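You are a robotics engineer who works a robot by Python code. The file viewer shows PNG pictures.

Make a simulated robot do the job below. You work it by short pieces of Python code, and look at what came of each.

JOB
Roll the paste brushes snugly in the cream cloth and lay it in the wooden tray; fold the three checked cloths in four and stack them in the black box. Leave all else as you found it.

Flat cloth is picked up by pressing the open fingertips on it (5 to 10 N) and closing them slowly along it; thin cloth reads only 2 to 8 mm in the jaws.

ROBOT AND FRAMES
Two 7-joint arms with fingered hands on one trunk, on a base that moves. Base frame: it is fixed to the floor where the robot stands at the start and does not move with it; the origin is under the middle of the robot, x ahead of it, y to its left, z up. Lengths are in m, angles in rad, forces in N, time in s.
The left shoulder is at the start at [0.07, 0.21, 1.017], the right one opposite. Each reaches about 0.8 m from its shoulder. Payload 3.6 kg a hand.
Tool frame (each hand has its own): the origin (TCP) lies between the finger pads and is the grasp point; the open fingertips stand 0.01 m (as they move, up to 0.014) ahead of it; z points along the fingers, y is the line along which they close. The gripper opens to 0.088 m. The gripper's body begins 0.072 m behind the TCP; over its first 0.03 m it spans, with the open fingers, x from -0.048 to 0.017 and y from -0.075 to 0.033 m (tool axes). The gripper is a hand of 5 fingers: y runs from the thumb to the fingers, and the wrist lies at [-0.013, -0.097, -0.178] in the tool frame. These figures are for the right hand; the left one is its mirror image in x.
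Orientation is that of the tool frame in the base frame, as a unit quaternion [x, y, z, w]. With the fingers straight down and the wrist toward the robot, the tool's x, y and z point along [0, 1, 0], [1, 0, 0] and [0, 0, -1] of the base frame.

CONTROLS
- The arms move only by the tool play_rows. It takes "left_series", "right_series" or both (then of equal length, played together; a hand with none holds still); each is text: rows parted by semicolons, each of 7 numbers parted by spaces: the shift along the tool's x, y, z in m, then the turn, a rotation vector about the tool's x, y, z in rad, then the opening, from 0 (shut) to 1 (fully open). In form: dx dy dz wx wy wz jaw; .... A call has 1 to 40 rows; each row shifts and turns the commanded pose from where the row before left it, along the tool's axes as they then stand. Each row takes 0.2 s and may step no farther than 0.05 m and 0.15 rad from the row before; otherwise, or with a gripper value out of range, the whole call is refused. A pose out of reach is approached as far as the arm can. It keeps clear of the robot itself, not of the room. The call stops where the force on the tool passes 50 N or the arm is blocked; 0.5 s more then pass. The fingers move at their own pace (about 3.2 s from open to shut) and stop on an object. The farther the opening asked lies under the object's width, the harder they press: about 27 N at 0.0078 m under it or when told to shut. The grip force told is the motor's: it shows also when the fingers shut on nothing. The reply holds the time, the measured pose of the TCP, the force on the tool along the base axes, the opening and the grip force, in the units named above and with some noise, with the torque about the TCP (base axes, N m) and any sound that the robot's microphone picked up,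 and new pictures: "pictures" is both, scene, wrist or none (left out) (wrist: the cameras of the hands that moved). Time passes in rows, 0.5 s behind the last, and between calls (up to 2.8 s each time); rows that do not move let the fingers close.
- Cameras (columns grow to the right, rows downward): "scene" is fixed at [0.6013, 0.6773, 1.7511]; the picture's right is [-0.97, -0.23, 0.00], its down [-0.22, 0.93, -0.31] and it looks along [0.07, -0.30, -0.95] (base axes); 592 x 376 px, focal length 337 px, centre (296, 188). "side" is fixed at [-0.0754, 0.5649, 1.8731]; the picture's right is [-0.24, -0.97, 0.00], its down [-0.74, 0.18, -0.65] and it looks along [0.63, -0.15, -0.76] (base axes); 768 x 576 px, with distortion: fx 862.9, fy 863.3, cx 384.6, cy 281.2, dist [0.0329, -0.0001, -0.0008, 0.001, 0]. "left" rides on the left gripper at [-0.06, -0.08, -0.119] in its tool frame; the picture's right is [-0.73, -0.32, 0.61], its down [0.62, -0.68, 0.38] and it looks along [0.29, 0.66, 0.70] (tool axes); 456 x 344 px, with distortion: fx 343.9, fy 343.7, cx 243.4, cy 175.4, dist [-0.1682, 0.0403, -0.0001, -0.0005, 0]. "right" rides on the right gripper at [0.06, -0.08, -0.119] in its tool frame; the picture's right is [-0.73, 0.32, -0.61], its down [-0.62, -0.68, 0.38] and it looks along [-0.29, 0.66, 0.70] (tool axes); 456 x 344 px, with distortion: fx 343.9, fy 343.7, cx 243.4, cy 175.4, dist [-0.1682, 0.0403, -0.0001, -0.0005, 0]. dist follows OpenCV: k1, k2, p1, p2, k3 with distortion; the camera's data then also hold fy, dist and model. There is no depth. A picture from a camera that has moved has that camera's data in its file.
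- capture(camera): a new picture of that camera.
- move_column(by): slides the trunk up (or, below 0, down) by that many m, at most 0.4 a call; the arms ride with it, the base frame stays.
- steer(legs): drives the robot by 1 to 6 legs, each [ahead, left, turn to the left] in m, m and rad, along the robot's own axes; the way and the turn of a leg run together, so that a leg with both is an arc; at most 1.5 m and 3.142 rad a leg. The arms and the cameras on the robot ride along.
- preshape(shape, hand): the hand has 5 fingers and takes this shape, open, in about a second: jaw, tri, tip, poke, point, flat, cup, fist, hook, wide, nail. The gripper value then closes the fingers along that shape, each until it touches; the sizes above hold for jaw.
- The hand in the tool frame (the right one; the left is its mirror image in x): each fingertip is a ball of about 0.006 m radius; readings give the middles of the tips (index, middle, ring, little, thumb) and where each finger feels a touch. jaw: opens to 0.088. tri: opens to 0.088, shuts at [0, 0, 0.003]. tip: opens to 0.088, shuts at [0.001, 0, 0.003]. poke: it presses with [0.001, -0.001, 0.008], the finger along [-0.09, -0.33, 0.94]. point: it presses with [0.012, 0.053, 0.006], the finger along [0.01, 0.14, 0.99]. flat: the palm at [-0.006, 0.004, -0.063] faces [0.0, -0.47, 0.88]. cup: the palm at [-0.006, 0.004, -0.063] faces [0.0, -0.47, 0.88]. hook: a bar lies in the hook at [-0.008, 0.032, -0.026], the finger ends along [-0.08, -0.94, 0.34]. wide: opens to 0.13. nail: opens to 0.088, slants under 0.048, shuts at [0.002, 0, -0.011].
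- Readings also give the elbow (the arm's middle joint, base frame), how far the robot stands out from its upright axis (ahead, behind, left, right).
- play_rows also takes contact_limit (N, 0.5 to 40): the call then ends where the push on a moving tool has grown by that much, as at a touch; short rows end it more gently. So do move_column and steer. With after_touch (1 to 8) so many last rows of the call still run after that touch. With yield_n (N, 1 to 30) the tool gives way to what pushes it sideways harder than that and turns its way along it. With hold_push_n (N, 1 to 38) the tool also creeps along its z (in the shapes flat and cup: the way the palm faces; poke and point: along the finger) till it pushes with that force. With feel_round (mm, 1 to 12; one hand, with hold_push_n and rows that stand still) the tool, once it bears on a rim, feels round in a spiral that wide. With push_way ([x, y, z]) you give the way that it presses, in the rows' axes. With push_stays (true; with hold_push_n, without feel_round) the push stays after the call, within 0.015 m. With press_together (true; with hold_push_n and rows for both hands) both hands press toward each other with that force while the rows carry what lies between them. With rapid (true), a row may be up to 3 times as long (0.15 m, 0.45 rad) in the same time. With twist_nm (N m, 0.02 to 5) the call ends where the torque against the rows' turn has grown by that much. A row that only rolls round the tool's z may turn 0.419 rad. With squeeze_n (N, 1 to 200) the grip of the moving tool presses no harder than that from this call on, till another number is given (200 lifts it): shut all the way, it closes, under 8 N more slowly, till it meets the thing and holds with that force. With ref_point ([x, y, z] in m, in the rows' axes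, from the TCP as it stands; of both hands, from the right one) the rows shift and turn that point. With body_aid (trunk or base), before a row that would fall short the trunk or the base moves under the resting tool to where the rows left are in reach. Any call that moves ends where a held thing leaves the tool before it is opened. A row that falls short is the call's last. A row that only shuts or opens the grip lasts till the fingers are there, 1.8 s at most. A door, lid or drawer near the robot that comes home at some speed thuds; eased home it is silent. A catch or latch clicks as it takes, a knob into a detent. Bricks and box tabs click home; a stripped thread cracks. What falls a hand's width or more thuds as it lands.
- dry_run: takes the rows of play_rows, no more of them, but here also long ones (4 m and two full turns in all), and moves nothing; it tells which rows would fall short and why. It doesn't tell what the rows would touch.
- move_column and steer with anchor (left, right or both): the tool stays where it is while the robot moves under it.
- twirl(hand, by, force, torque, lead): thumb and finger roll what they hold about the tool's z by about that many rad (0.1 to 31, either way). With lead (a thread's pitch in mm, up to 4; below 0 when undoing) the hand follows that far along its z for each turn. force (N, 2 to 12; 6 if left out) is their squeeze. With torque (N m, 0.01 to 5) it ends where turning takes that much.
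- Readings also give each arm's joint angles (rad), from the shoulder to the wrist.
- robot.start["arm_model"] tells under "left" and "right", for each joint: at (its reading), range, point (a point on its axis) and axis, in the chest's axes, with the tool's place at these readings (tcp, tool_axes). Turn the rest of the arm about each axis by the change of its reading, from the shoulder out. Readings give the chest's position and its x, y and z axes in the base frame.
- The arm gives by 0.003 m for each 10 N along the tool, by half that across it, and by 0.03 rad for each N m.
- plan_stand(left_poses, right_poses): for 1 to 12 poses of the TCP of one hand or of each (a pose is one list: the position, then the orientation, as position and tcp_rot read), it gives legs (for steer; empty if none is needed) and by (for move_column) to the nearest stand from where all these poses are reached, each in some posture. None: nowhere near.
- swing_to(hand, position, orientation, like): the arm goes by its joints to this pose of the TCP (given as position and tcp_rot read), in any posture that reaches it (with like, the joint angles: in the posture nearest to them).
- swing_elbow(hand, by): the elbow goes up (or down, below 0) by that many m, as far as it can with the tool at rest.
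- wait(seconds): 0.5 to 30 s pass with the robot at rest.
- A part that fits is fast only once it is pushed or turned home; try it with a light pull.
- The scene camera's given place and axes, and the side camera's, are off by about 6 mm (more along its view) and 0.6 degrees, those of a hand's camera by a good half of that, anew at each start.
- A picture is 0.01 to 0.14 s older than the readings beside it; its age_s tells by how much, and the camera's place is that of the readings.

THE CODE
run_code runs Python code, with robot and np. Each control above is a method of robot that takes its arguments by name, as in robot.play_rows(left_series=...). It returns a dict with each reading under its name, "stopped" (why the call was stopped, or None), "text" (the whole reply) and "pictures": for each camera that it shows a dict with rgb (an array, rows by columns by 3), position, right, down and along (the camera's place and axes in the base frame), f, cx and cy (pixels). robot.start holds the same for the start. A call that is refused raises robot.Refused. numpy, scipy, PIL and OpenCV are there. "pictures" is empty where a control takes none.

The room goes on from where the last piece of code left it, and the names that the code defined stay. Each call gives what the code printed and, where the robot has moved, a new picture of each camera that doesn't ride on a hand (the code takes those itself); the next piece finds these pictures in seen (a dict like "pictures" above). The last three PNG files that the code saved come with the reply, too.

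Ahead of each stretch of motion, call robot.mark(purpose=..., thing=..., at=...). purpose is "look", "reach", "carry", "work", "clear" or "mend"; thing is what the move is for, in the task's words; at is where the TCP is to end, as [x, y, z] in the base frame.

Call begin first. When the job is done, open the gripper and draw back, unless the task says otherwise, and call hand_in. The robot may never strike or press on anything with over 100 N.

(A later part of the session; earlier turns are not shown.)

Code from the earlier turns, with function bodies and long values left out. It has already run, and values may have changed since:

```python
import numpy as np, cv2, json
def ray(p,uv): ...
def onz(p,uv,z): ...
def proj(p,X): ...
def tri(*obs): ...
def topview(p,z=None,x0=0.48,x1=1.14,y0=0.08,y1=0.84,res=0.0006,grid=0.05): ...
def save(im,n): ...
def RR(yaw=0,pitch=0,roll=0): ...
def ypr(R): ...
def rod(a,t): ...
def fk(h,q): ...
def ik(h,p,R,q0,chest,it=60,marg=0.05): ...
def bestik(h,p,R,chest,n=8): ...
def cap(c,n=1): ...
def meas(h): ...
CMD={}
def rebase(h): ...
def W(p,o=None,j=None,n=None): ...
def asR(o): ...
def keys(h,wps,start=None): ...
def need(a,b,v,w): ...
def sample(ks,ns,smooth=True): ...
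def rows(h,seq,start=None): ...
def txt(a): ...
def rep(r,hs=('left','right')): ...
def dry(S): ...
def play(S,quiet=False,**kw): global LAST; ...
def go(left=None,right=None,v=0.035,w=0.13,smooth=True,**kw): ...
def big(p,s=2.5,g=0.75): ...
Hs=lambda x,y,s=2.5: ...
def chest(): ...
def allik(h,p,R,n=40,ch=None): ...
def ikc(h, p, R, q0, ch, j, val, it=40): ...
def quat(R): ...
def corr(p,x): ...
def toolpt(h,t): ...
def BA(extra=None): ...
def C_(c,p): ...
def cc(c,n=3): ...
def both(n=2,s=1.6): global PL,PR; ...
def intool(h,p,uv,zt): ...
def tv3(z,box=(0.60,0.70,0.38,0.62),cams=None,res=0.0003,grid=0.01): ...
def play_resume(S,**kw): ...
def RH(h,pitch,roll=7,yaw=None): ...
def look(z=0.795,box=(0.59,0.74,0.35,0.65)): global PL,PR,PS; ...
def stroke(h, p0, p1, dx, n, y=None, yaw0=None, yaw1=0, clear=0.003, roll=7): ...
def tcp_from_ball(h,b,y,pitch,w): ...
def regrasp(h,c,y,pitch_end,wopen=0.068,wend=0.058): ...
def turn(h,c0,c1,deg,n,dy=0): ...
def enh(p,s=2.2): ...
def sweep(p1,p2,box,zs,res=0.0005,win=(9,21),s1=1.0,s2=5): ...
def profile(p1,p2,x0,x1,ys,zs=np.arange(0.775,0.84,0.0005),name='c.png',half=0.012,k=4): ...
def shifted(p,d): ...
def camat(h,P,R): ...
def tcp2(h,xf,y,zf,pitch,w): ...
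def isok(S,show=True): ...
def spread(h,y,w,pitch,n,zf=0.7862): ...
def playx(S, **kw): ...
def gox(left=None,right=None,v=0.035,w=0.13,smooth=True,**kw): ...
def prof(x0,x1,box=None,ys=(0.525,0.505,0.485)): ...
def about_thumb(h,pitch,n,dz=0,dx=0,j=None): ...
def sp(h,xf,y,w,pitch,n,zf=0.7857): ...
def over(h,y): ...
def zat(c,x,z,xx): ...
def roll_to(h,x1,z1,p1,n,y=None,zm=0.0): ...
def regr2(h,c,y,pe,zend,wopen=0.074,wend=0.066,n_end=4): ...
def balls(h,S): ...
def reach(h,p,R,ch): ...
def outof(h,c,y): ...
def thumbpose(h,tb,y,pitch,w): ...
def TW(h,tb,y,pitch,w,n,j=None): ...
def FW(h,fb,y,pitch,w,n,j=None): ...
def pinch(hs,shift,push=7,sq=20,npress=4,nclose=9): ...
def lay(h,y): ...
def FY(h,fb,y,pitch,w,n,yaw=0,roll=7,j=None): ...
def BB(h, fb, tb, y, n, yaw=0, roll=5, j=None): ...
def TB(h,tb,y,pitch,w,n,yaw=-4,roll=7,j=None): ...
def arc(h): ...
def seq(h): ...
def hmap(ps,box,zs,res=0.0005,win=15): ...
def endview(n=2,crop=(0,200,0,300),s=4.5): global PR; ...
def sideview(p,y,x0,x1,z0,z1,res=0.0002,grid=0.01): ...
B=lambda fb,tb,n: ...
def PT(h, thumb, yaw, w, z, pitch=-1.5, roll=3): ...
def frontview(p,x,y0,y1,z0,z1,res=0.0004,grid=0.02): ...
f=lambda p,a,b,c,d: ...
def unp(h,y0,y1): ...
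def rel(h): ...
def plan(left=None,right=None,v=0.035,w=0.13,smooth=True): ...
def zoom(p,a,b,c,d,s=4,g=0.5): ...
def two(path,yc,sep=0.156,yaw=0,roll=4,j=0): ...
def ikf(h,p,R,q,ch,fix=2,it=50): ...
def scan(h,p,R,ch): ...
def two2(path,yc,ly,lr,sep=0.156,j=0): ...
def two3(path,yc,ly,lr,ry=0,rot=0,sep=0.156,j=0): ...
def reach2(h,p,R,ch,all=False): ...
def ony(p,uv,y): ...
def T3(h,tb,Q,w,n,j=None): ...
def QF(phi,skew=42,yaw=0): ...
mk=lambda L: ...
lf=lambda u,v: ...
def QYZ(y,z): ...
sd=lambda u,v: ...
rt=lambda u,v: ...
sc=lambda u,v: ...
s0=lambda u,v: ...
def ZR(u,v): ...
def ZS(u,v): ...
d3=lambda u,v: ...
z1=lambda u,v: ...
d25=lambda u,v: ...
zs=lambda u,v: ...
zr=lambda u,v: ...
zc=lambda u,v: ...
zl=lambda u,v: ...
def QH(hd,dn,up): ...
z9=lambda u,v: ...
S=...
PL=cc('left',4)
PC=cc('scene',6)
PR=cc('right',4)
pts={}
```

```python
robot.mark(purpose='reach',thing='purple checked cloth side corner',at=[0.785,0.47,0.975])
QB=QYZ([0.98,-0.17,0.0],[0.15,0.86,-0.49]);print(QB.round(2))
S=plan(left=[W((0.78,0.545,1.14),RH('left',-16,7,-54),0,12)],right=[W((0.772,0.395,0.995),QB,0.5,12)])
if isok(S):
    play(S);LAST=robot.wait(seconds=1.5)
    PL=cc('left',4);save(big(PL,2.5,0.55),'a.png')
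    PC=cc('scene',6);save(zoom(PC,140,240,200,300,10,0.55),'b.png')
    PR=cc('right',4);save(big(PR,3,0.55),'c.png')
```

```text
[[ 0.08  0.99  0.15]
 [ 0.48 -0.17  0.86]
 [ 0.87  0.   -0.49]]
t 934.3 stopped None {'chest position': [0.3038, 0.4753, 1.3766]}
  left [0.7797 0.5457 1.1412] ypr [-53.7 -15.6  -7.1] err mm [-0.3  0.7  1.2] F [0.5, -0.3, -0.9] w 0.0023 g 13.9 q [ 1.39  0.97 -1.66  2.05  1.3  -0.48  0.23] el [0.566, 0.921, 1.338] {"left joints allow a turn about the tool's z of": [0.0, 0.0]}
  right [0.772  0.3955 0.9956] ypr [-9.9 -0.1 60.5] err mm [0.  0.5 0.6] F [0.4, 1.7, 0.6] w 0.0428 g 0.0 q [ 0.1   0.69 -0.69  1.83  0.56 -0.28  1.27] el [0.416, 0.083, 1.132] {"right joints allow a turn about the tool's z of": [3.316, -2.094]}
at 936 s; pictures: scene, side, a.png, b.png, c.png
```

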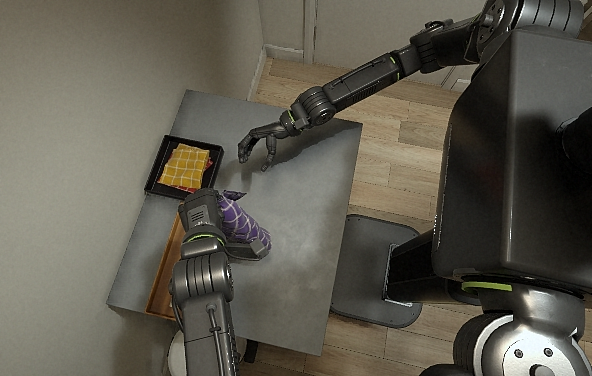

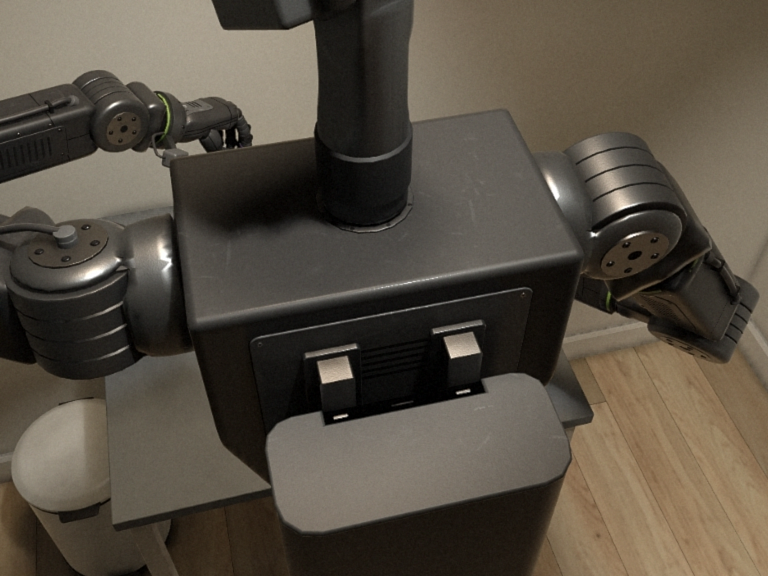

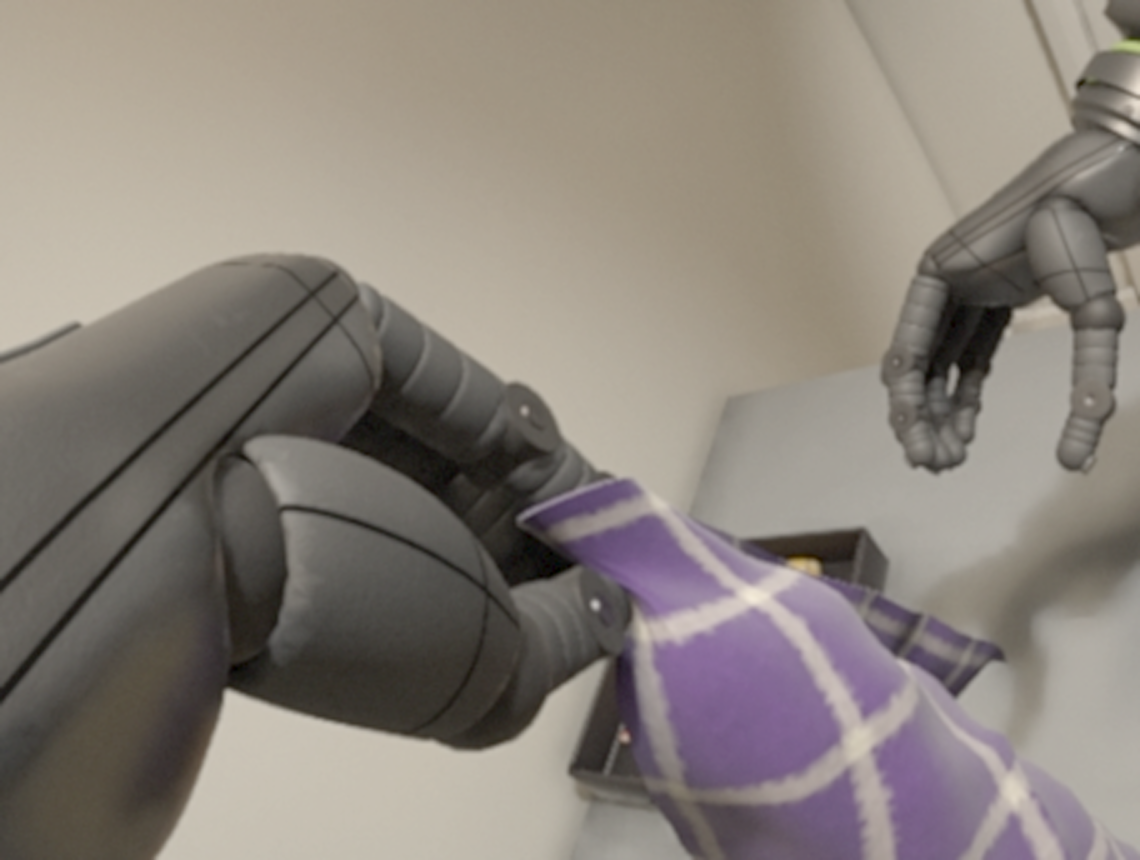

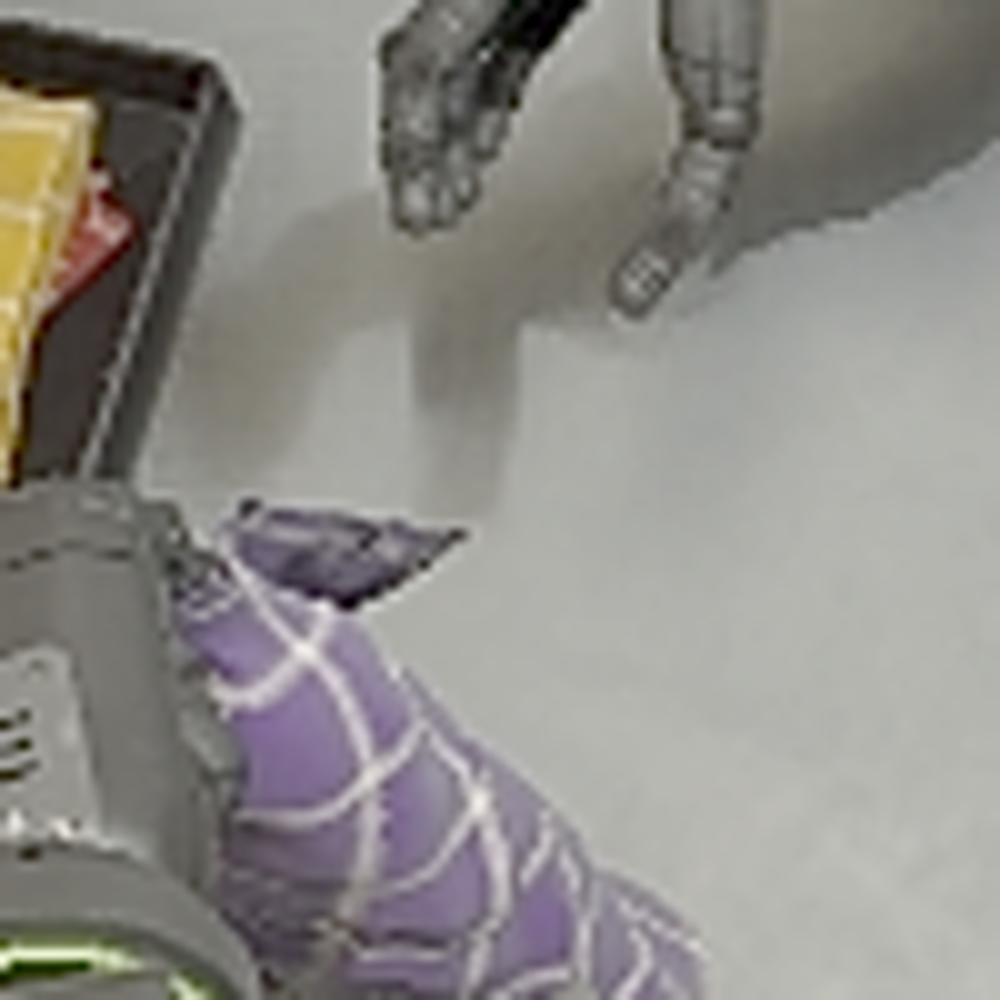

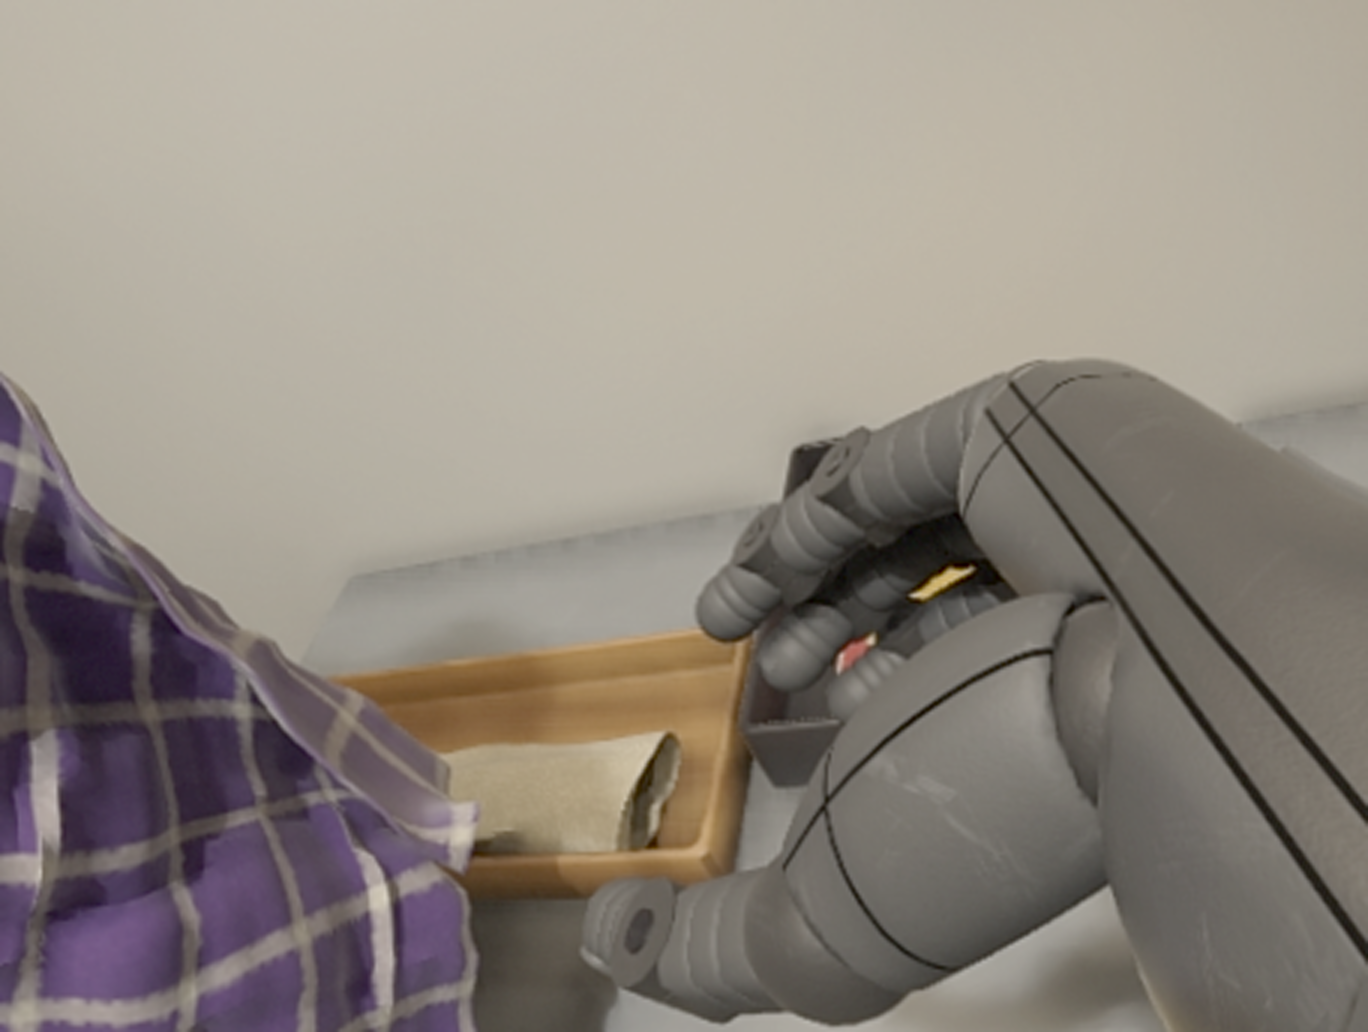

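```python
PR=cc('right',8);PL=cc('left',8);PC=cc('scene',8)
save(zoom(PR,190,344,40,200,7,0.5),'a.png');save(zoom(PL,205,300,300,420,10,0.45),'b.png');save(zoom(PC,180,215,215,255,26,0.55),'c.png')
```

```text
at 936 s; pictures: a.png, b.png, c.png
```

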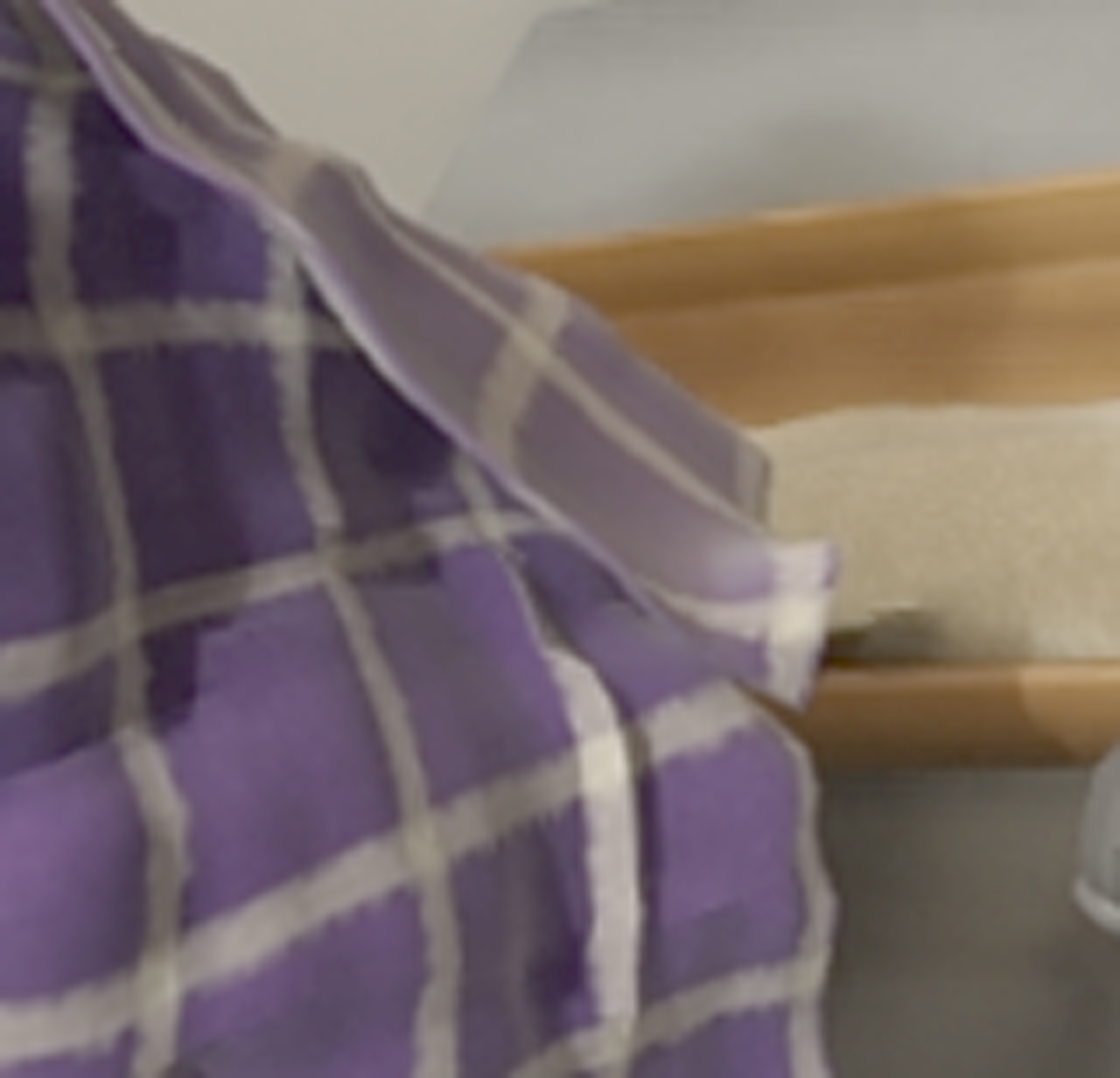

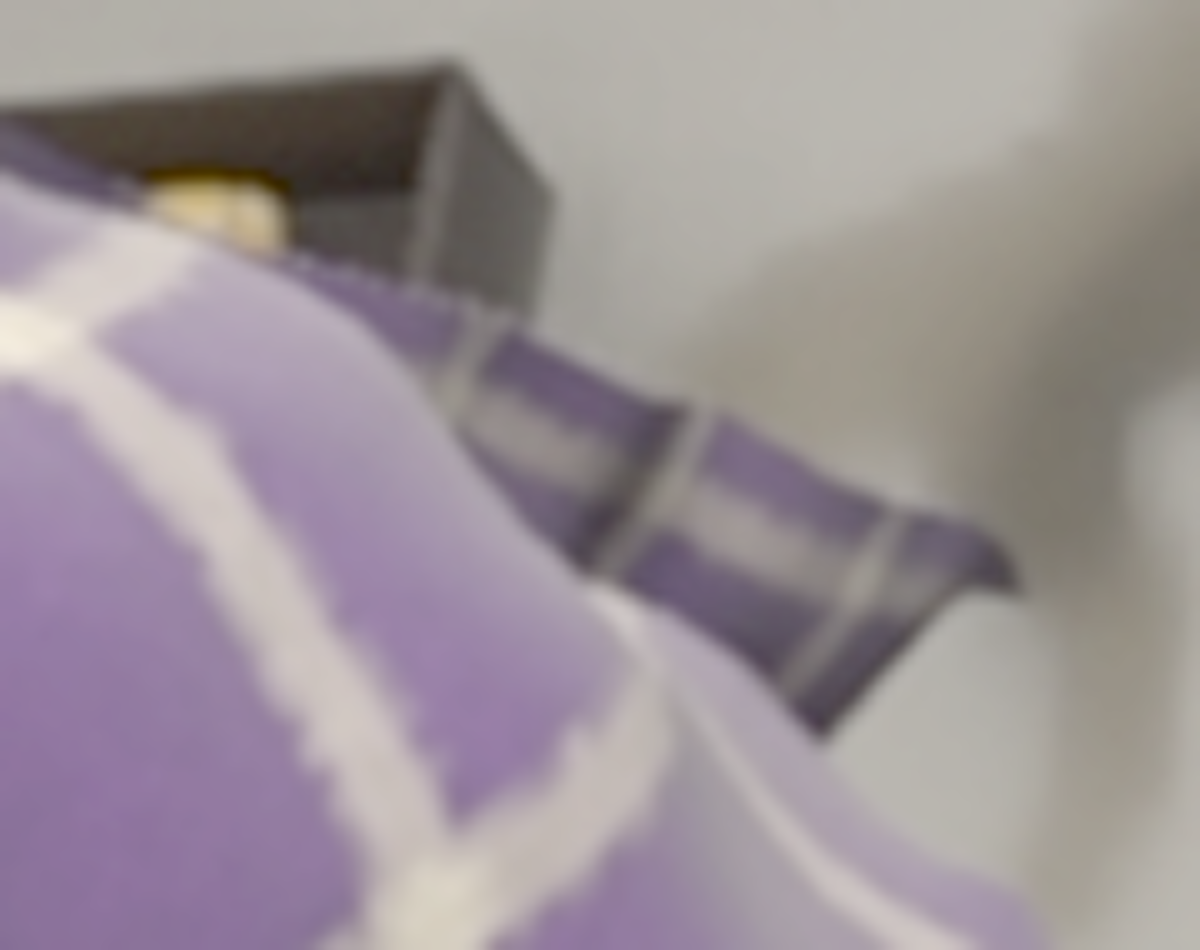

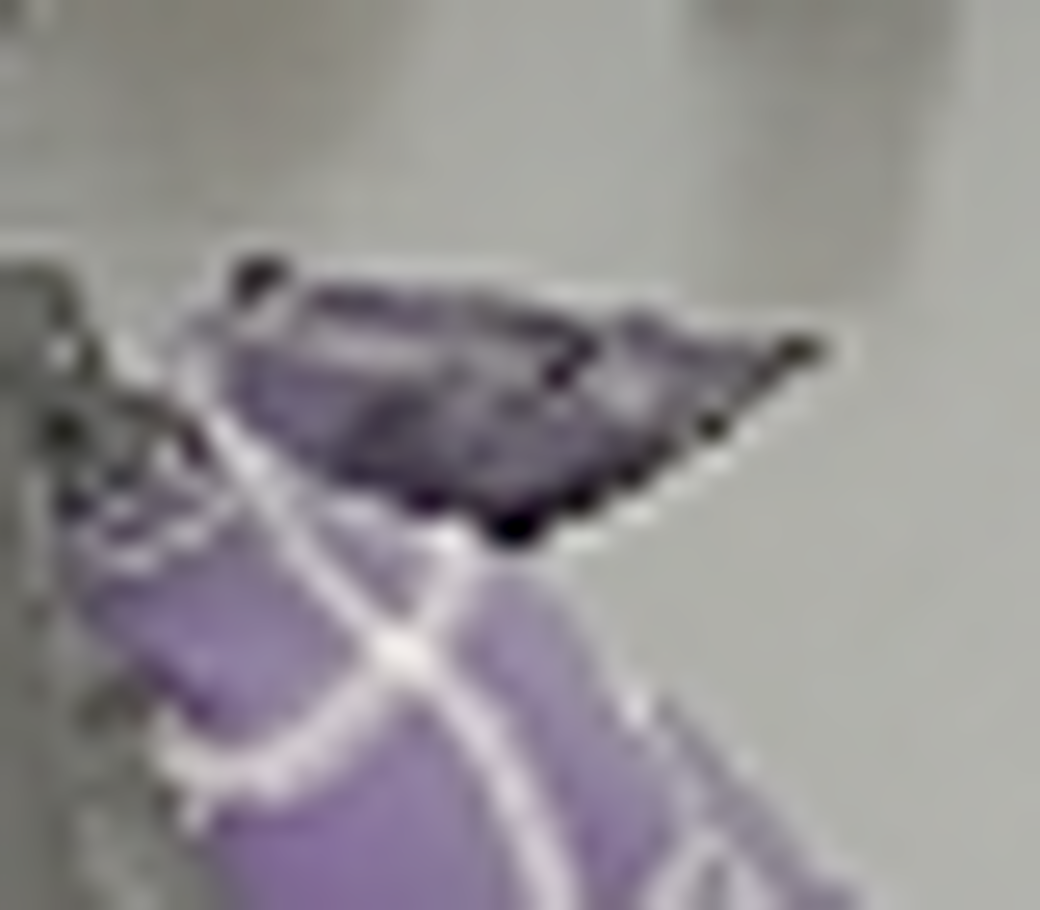

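```python
zr=lambda u,v:(40+u/7,190+v/7);zl=lambda u,v:(300+u/10,205+v/10);zc=lambda u,v:(215+u/26,180+v/26)
pts={}
pts['B']=tri((PR,zr(800,710)),(PL,zl(1020,595)),(PC,zc(825,350)))
pts['e1']=tri((PR,zr(490,460)),(PL,zl(905,512)))
pts['e2']=tri((PR,zr(270,205)),(PL,zl(705,405)))
pts['b7a']=tri((PR,zr(768,545)),(PL,zl(820,740)),(PC,zc(515,540)))
pts['b7b']=tri((PR,zr(768,470)),(PL,zl(820,740)),(PC,zc(515,540)))
pts['b8']=tri((PR,zr(825,610)),(PL,zl(965,585)))
pts['k']=tri((PR,zr(835,545)),(PL,zl(940,610)))
pts['c71']=tri((PR,zr(530,340)),(PL,zl(785,700)))
P,R=meas('right')
for k,v in pts.items():print(k,v,(R.T@(v[0]-P)).round(4))
```

```text
B (array([0.7742, 0.4622, 0.9605]), np.float64(0.0008994036570973402)) [ 0.0018 -0.0093  0.0749]
e1 (array([0.7736, 0.4721, 0.995 ]), np.float64(0.0011849808847069455)) [ 0.0366 -0.0116  0.0663]
e2 (array([0.7789, 0.4774, 1.0212]), np.float64(0.0003983524853280502)) [ 0.0625 -0.0072  0.0587]
b7a (array([0.7958, 0.4792, 0.9545]), np.float64(0.006765676044901689)) [0.0067 0.0091 0.0956]
b7b (array([0.797 , 0.4794, 0.9579]), np.float64(0.006950659518260103)) [0.0099 0.0102 0.0943]
b8 (array([0.7802, 0.4617, 0.9624]), np.float64(0.0015839935863502515)) [ 0.0038 -0.0033  0.0744]
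k (array([0.7845, 0.4631, 0.9623]), np.float64(0.003796916707377909)) [0.0048 0.0007 0.0762]
c71 (array([0.7883, 0.4828, 0.987 ]), np.float64(0.004845242875790424)) [0.0361 0.0011 0.0816]
at 936 s; pictures: none, as the robot has not moved
```

```python
QB=QYZ([0.76,-0.65,0.0],[0.585,0.685,-0.43]);print(QB.round(2))
G=np.array([0.785,0.4765,0.9735])
S=plan(right=[W((0.755,0.437,0.988),QB,0.40,5),W(G,QB,0.36,4)],smooth=True)
if isok(S):
    play(S)
    PR=cc('right',4);save(big(PR,3,0.55),'a.png')
    PL=cc('left',4);save(zoom(PL,180,320,290,456,7,0.5),'b.png')
```

```text
[[ 0.28  0.76  0.59]
 [ 0.33 -0.65  0.69]
 [ 0.9   0.   -0.43]]
t 939.7 stopped None {'chest position': [0.3035, 0.4761, 1.3765]}
  right [0.7855 0.4767 0.9732] ypr [-40.6  -0.3  64.5] err mm [ 0.5  0.2 -0.3] F [-0.1, -0.2, 1.6] w 0.0315 g 0.0 q [-0.05  0.17 -0.68  1.71 -0.86 -0.61  2.35] el [0.375, 0.23, 1.07] {"right joints allow a turn about the tool's z of": [1.396, -5.411]}
at 940 s; pictures: scene, side, a.png, b.png
```

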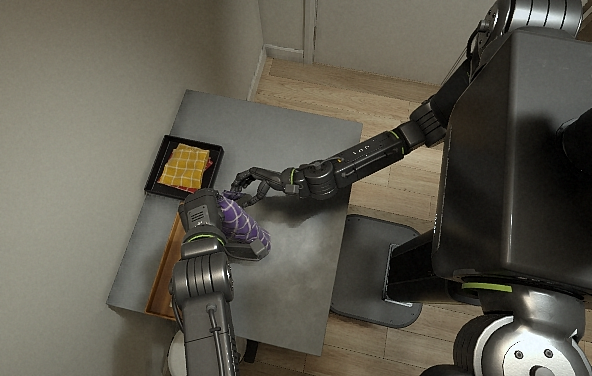

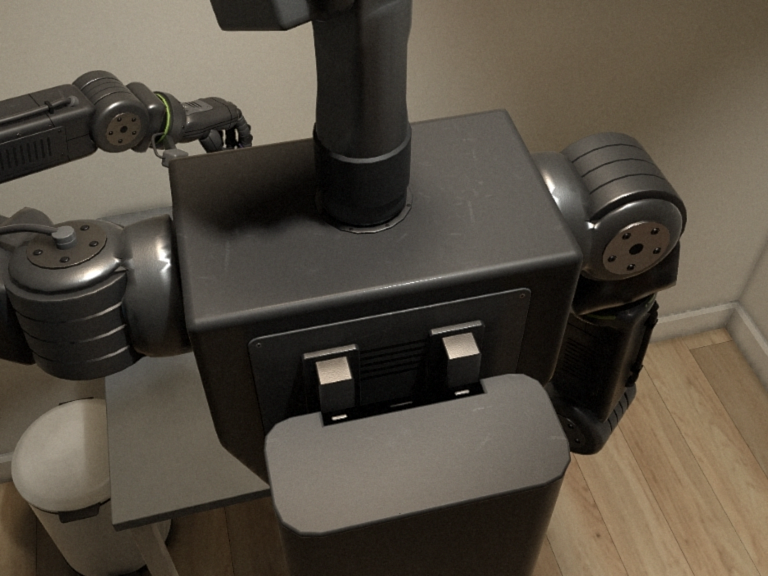

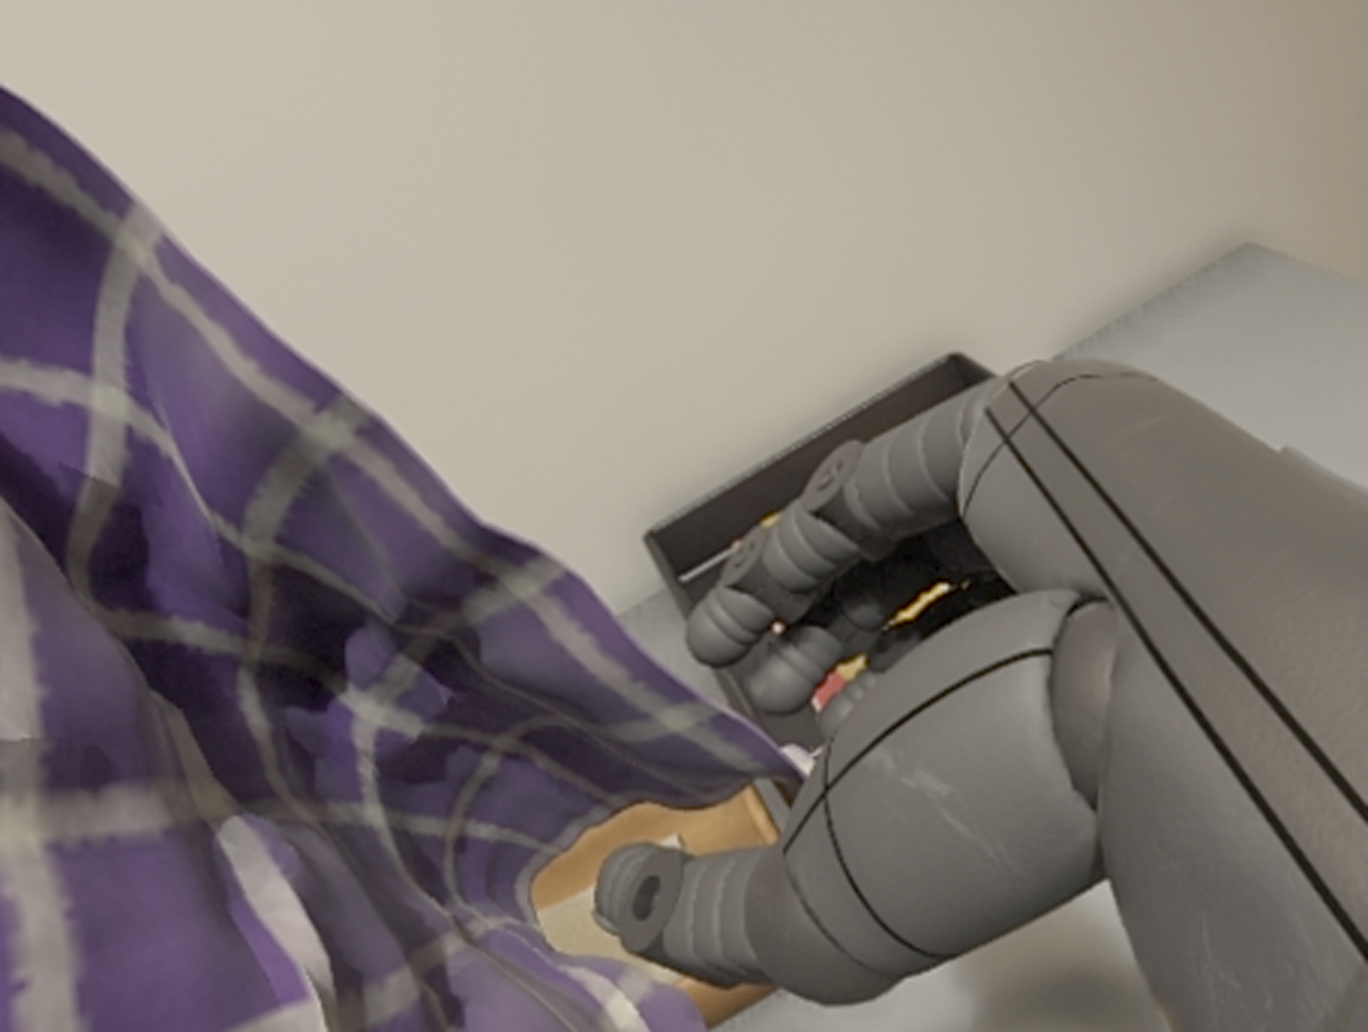

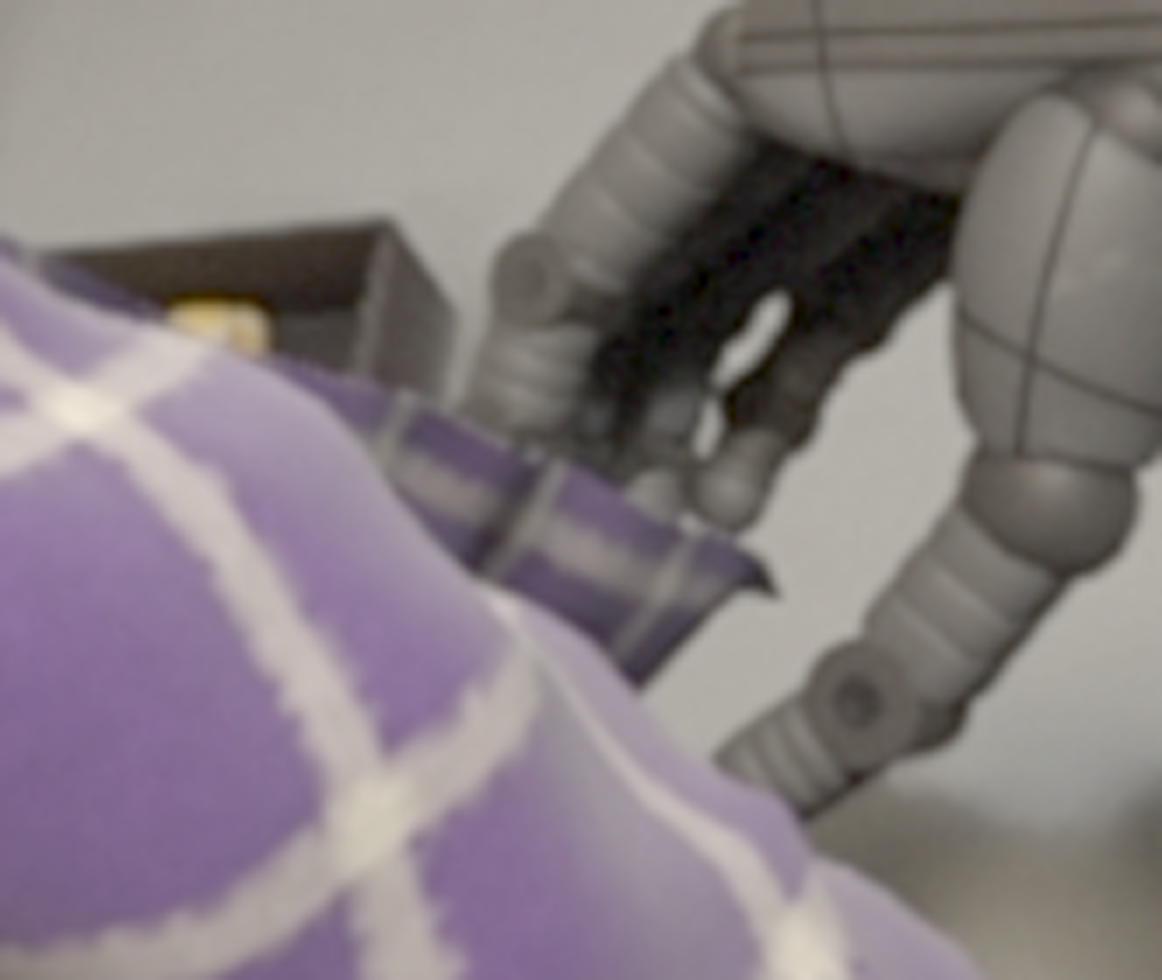

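```python
G2=G+QB@np.array([0.004,0.001,0.001])
S=plan(right=[W(G2,QB,0.15,3),W(G2,QB,0,2),W(G2,QB,0,1)],smooth=False)
playx(S,squeeze_n=14)
PR=cc('right',4);save(big(PR,3,0.55),'a.png')
PL=cc('left',4);save(zoom(PL,180,320,290,456,7,0.5),'b.png')
print(np.linalg.norm(CMD['left'][0]-CMD['right'][0]))
```

```text
t 941.7 stopped None {'chest position': [0.3036, 0.4762, 1.3765]}
  right [0.7877 0.4775 0.9765] ypr [-40.5  -0.3  64.6] err mm [ 0.2 -0.3 -0.2] F [-0.7, -0.5, 1.0] w 0.0069 g 13.4 q [-0.05  0.17 -0.69  1.72 -0.85 -0.62  2.33] el [0.378, 0.23, 1.0699] {'right_mean force': [-0.54, -0.55, 1.04], "right joints allow a turn about the tool's z of": [1.396, -5.585]}
0.1767462321515033
at 942 s; pictures: scene, side, a.png, b.png
```

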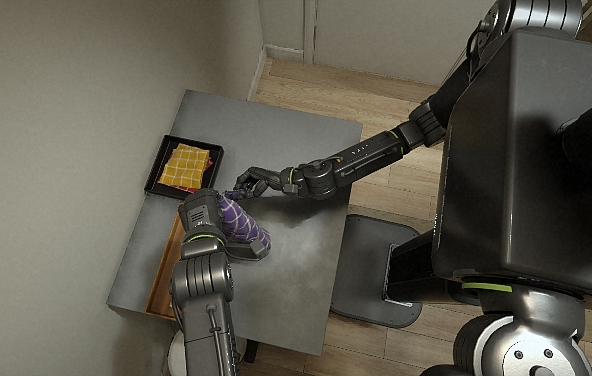

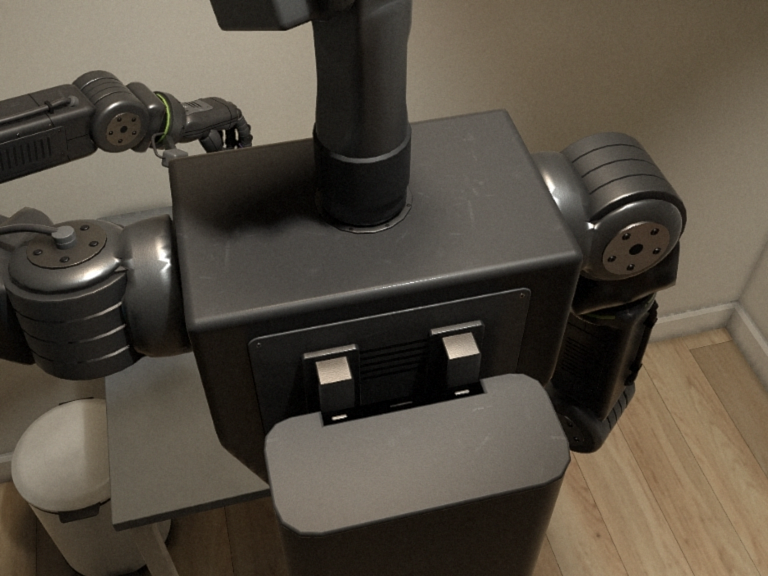

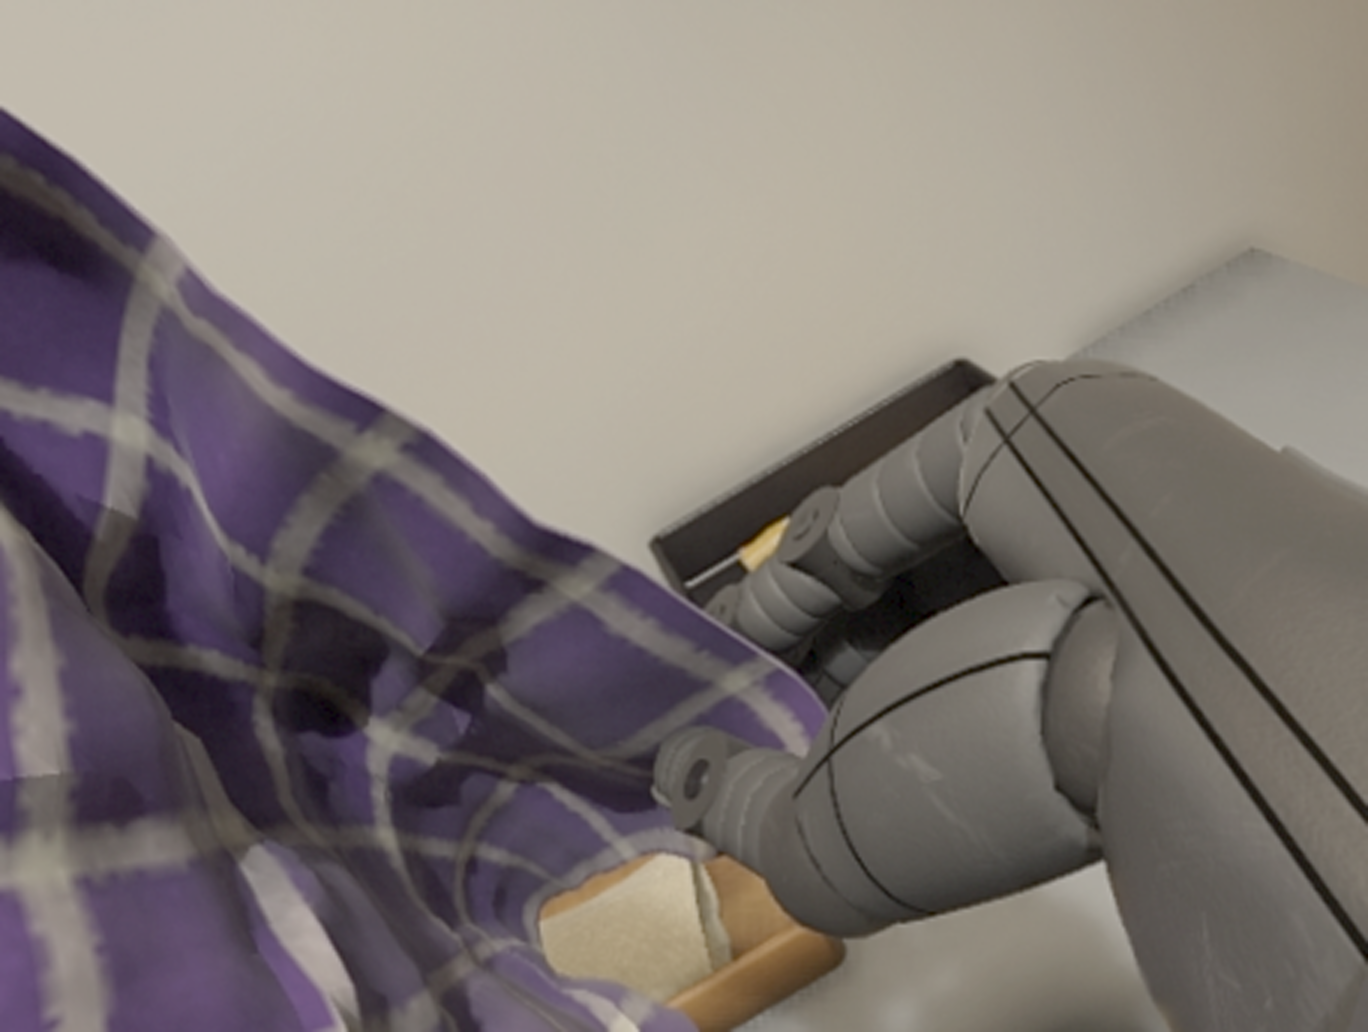

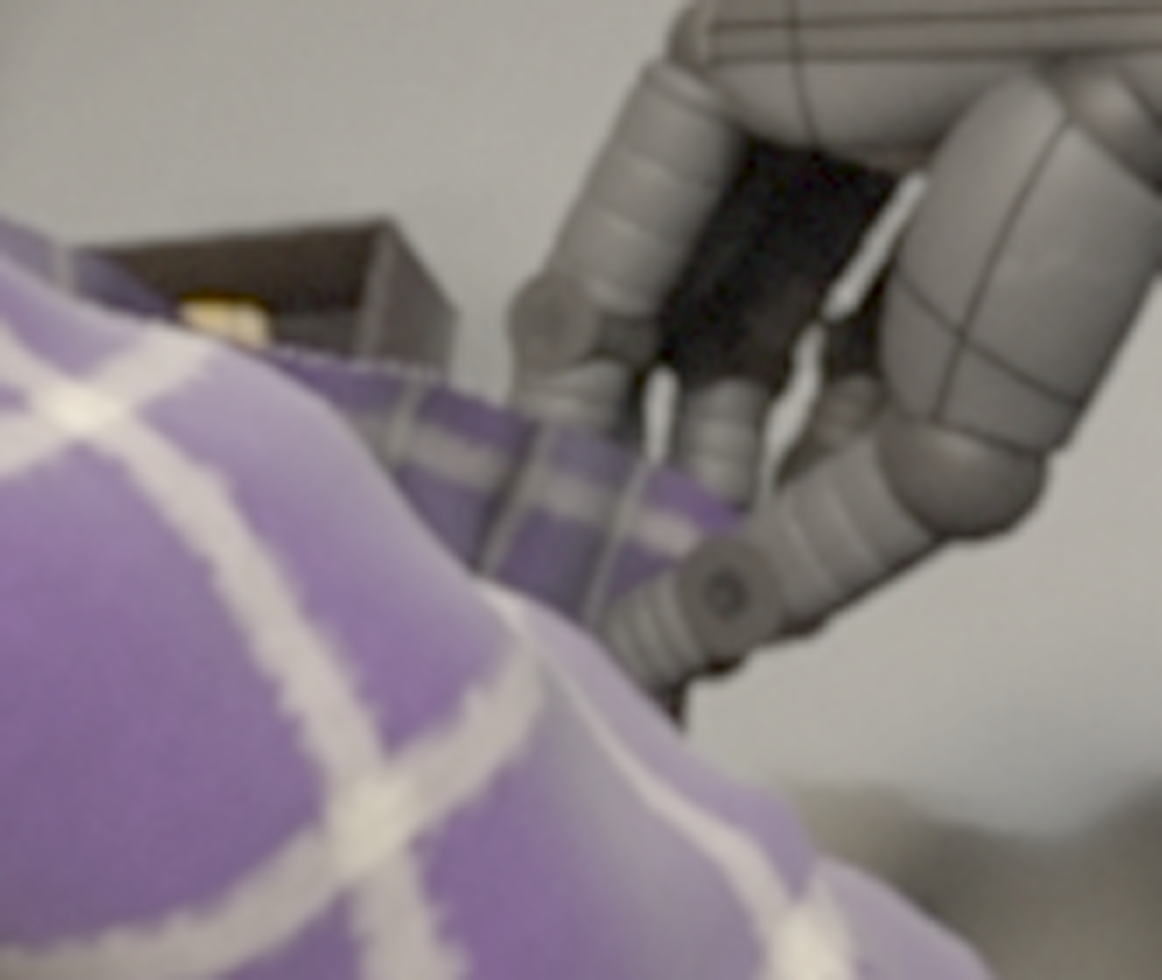

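```python
robot.mark(purpose='work',thing='purple checked cloth',at=[0.80,0.43,1.04])
S=plan(left=[W((0.79,0.545,1.095),RH('left',-12,7,-30),0,6),W((0.805,0.52,1.045),RH('left',-5,7,-8),0,7)],
       right=[W((0.792,0.395,1.005),RH('right',-3,40,-18),0,6),W((0.805,0.342,1.045),RH('right',-5,10,4),0,7)])
print([round(np.linalg.norm(a[0]-b[0]),3) for a,b in zip(S['left'],S['right'])])
if isok(S):
    play(S)
    PL=cc('left',4);save(big(PL,2.5,0.55),'a.png')
    PC=cc('scene',6);save(zoom(PC,110,240,180,310,8,0.55),'b.png')
    PR=cc('right',4);save(big(PR,2.5,0.55),'c.png')
```

```text
[np.float64(0.173), np.float64(0.171), np.float64(0.171), np.float64(0.171), np.float64(0.173), np.float64(0.175), np.float64(0.177), np.float64(0.178), np.float64(0.179), np.float64(0.18), np.float64(0.18), np.float64(0.179), np.float64(0.178)]
t 945.3 stopped None {'chest position': [0.3045, 0.4748, 1.3772]}
  left [0.8036 0.5195 1.0459] ypr [-8.  -4.7 -7. ] err mm [-1.4 -0.5  0.9] F [0.3, -0.4, -0.2] w 0.0023 g 13.7 q [ 1.02  0.64 -1.47  1.96  0.4  -1.18  1.37] el [0.598, 0.844, 1.241] {"left joints allow a turn about the tool's z of": [0.873, -2.094]}
  right [0.8052 0.3408 1.0454] ypr [ 4.  -4.7 10.1] err mm [ 0.2 -1.2  0.4] F [0.7, -0.1, -0.2] w 0.0067 g 13.9 q [ 0.73  0.85 -1.12  2.03  0.44 -1.08  1.16] el [0.526, 0.051, 1.219] {"right joints allow a turn about the tool's z of": [0.349, -3.491]}
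at 946 s; pictures: scene, side, a.png, b.png, c.png
```

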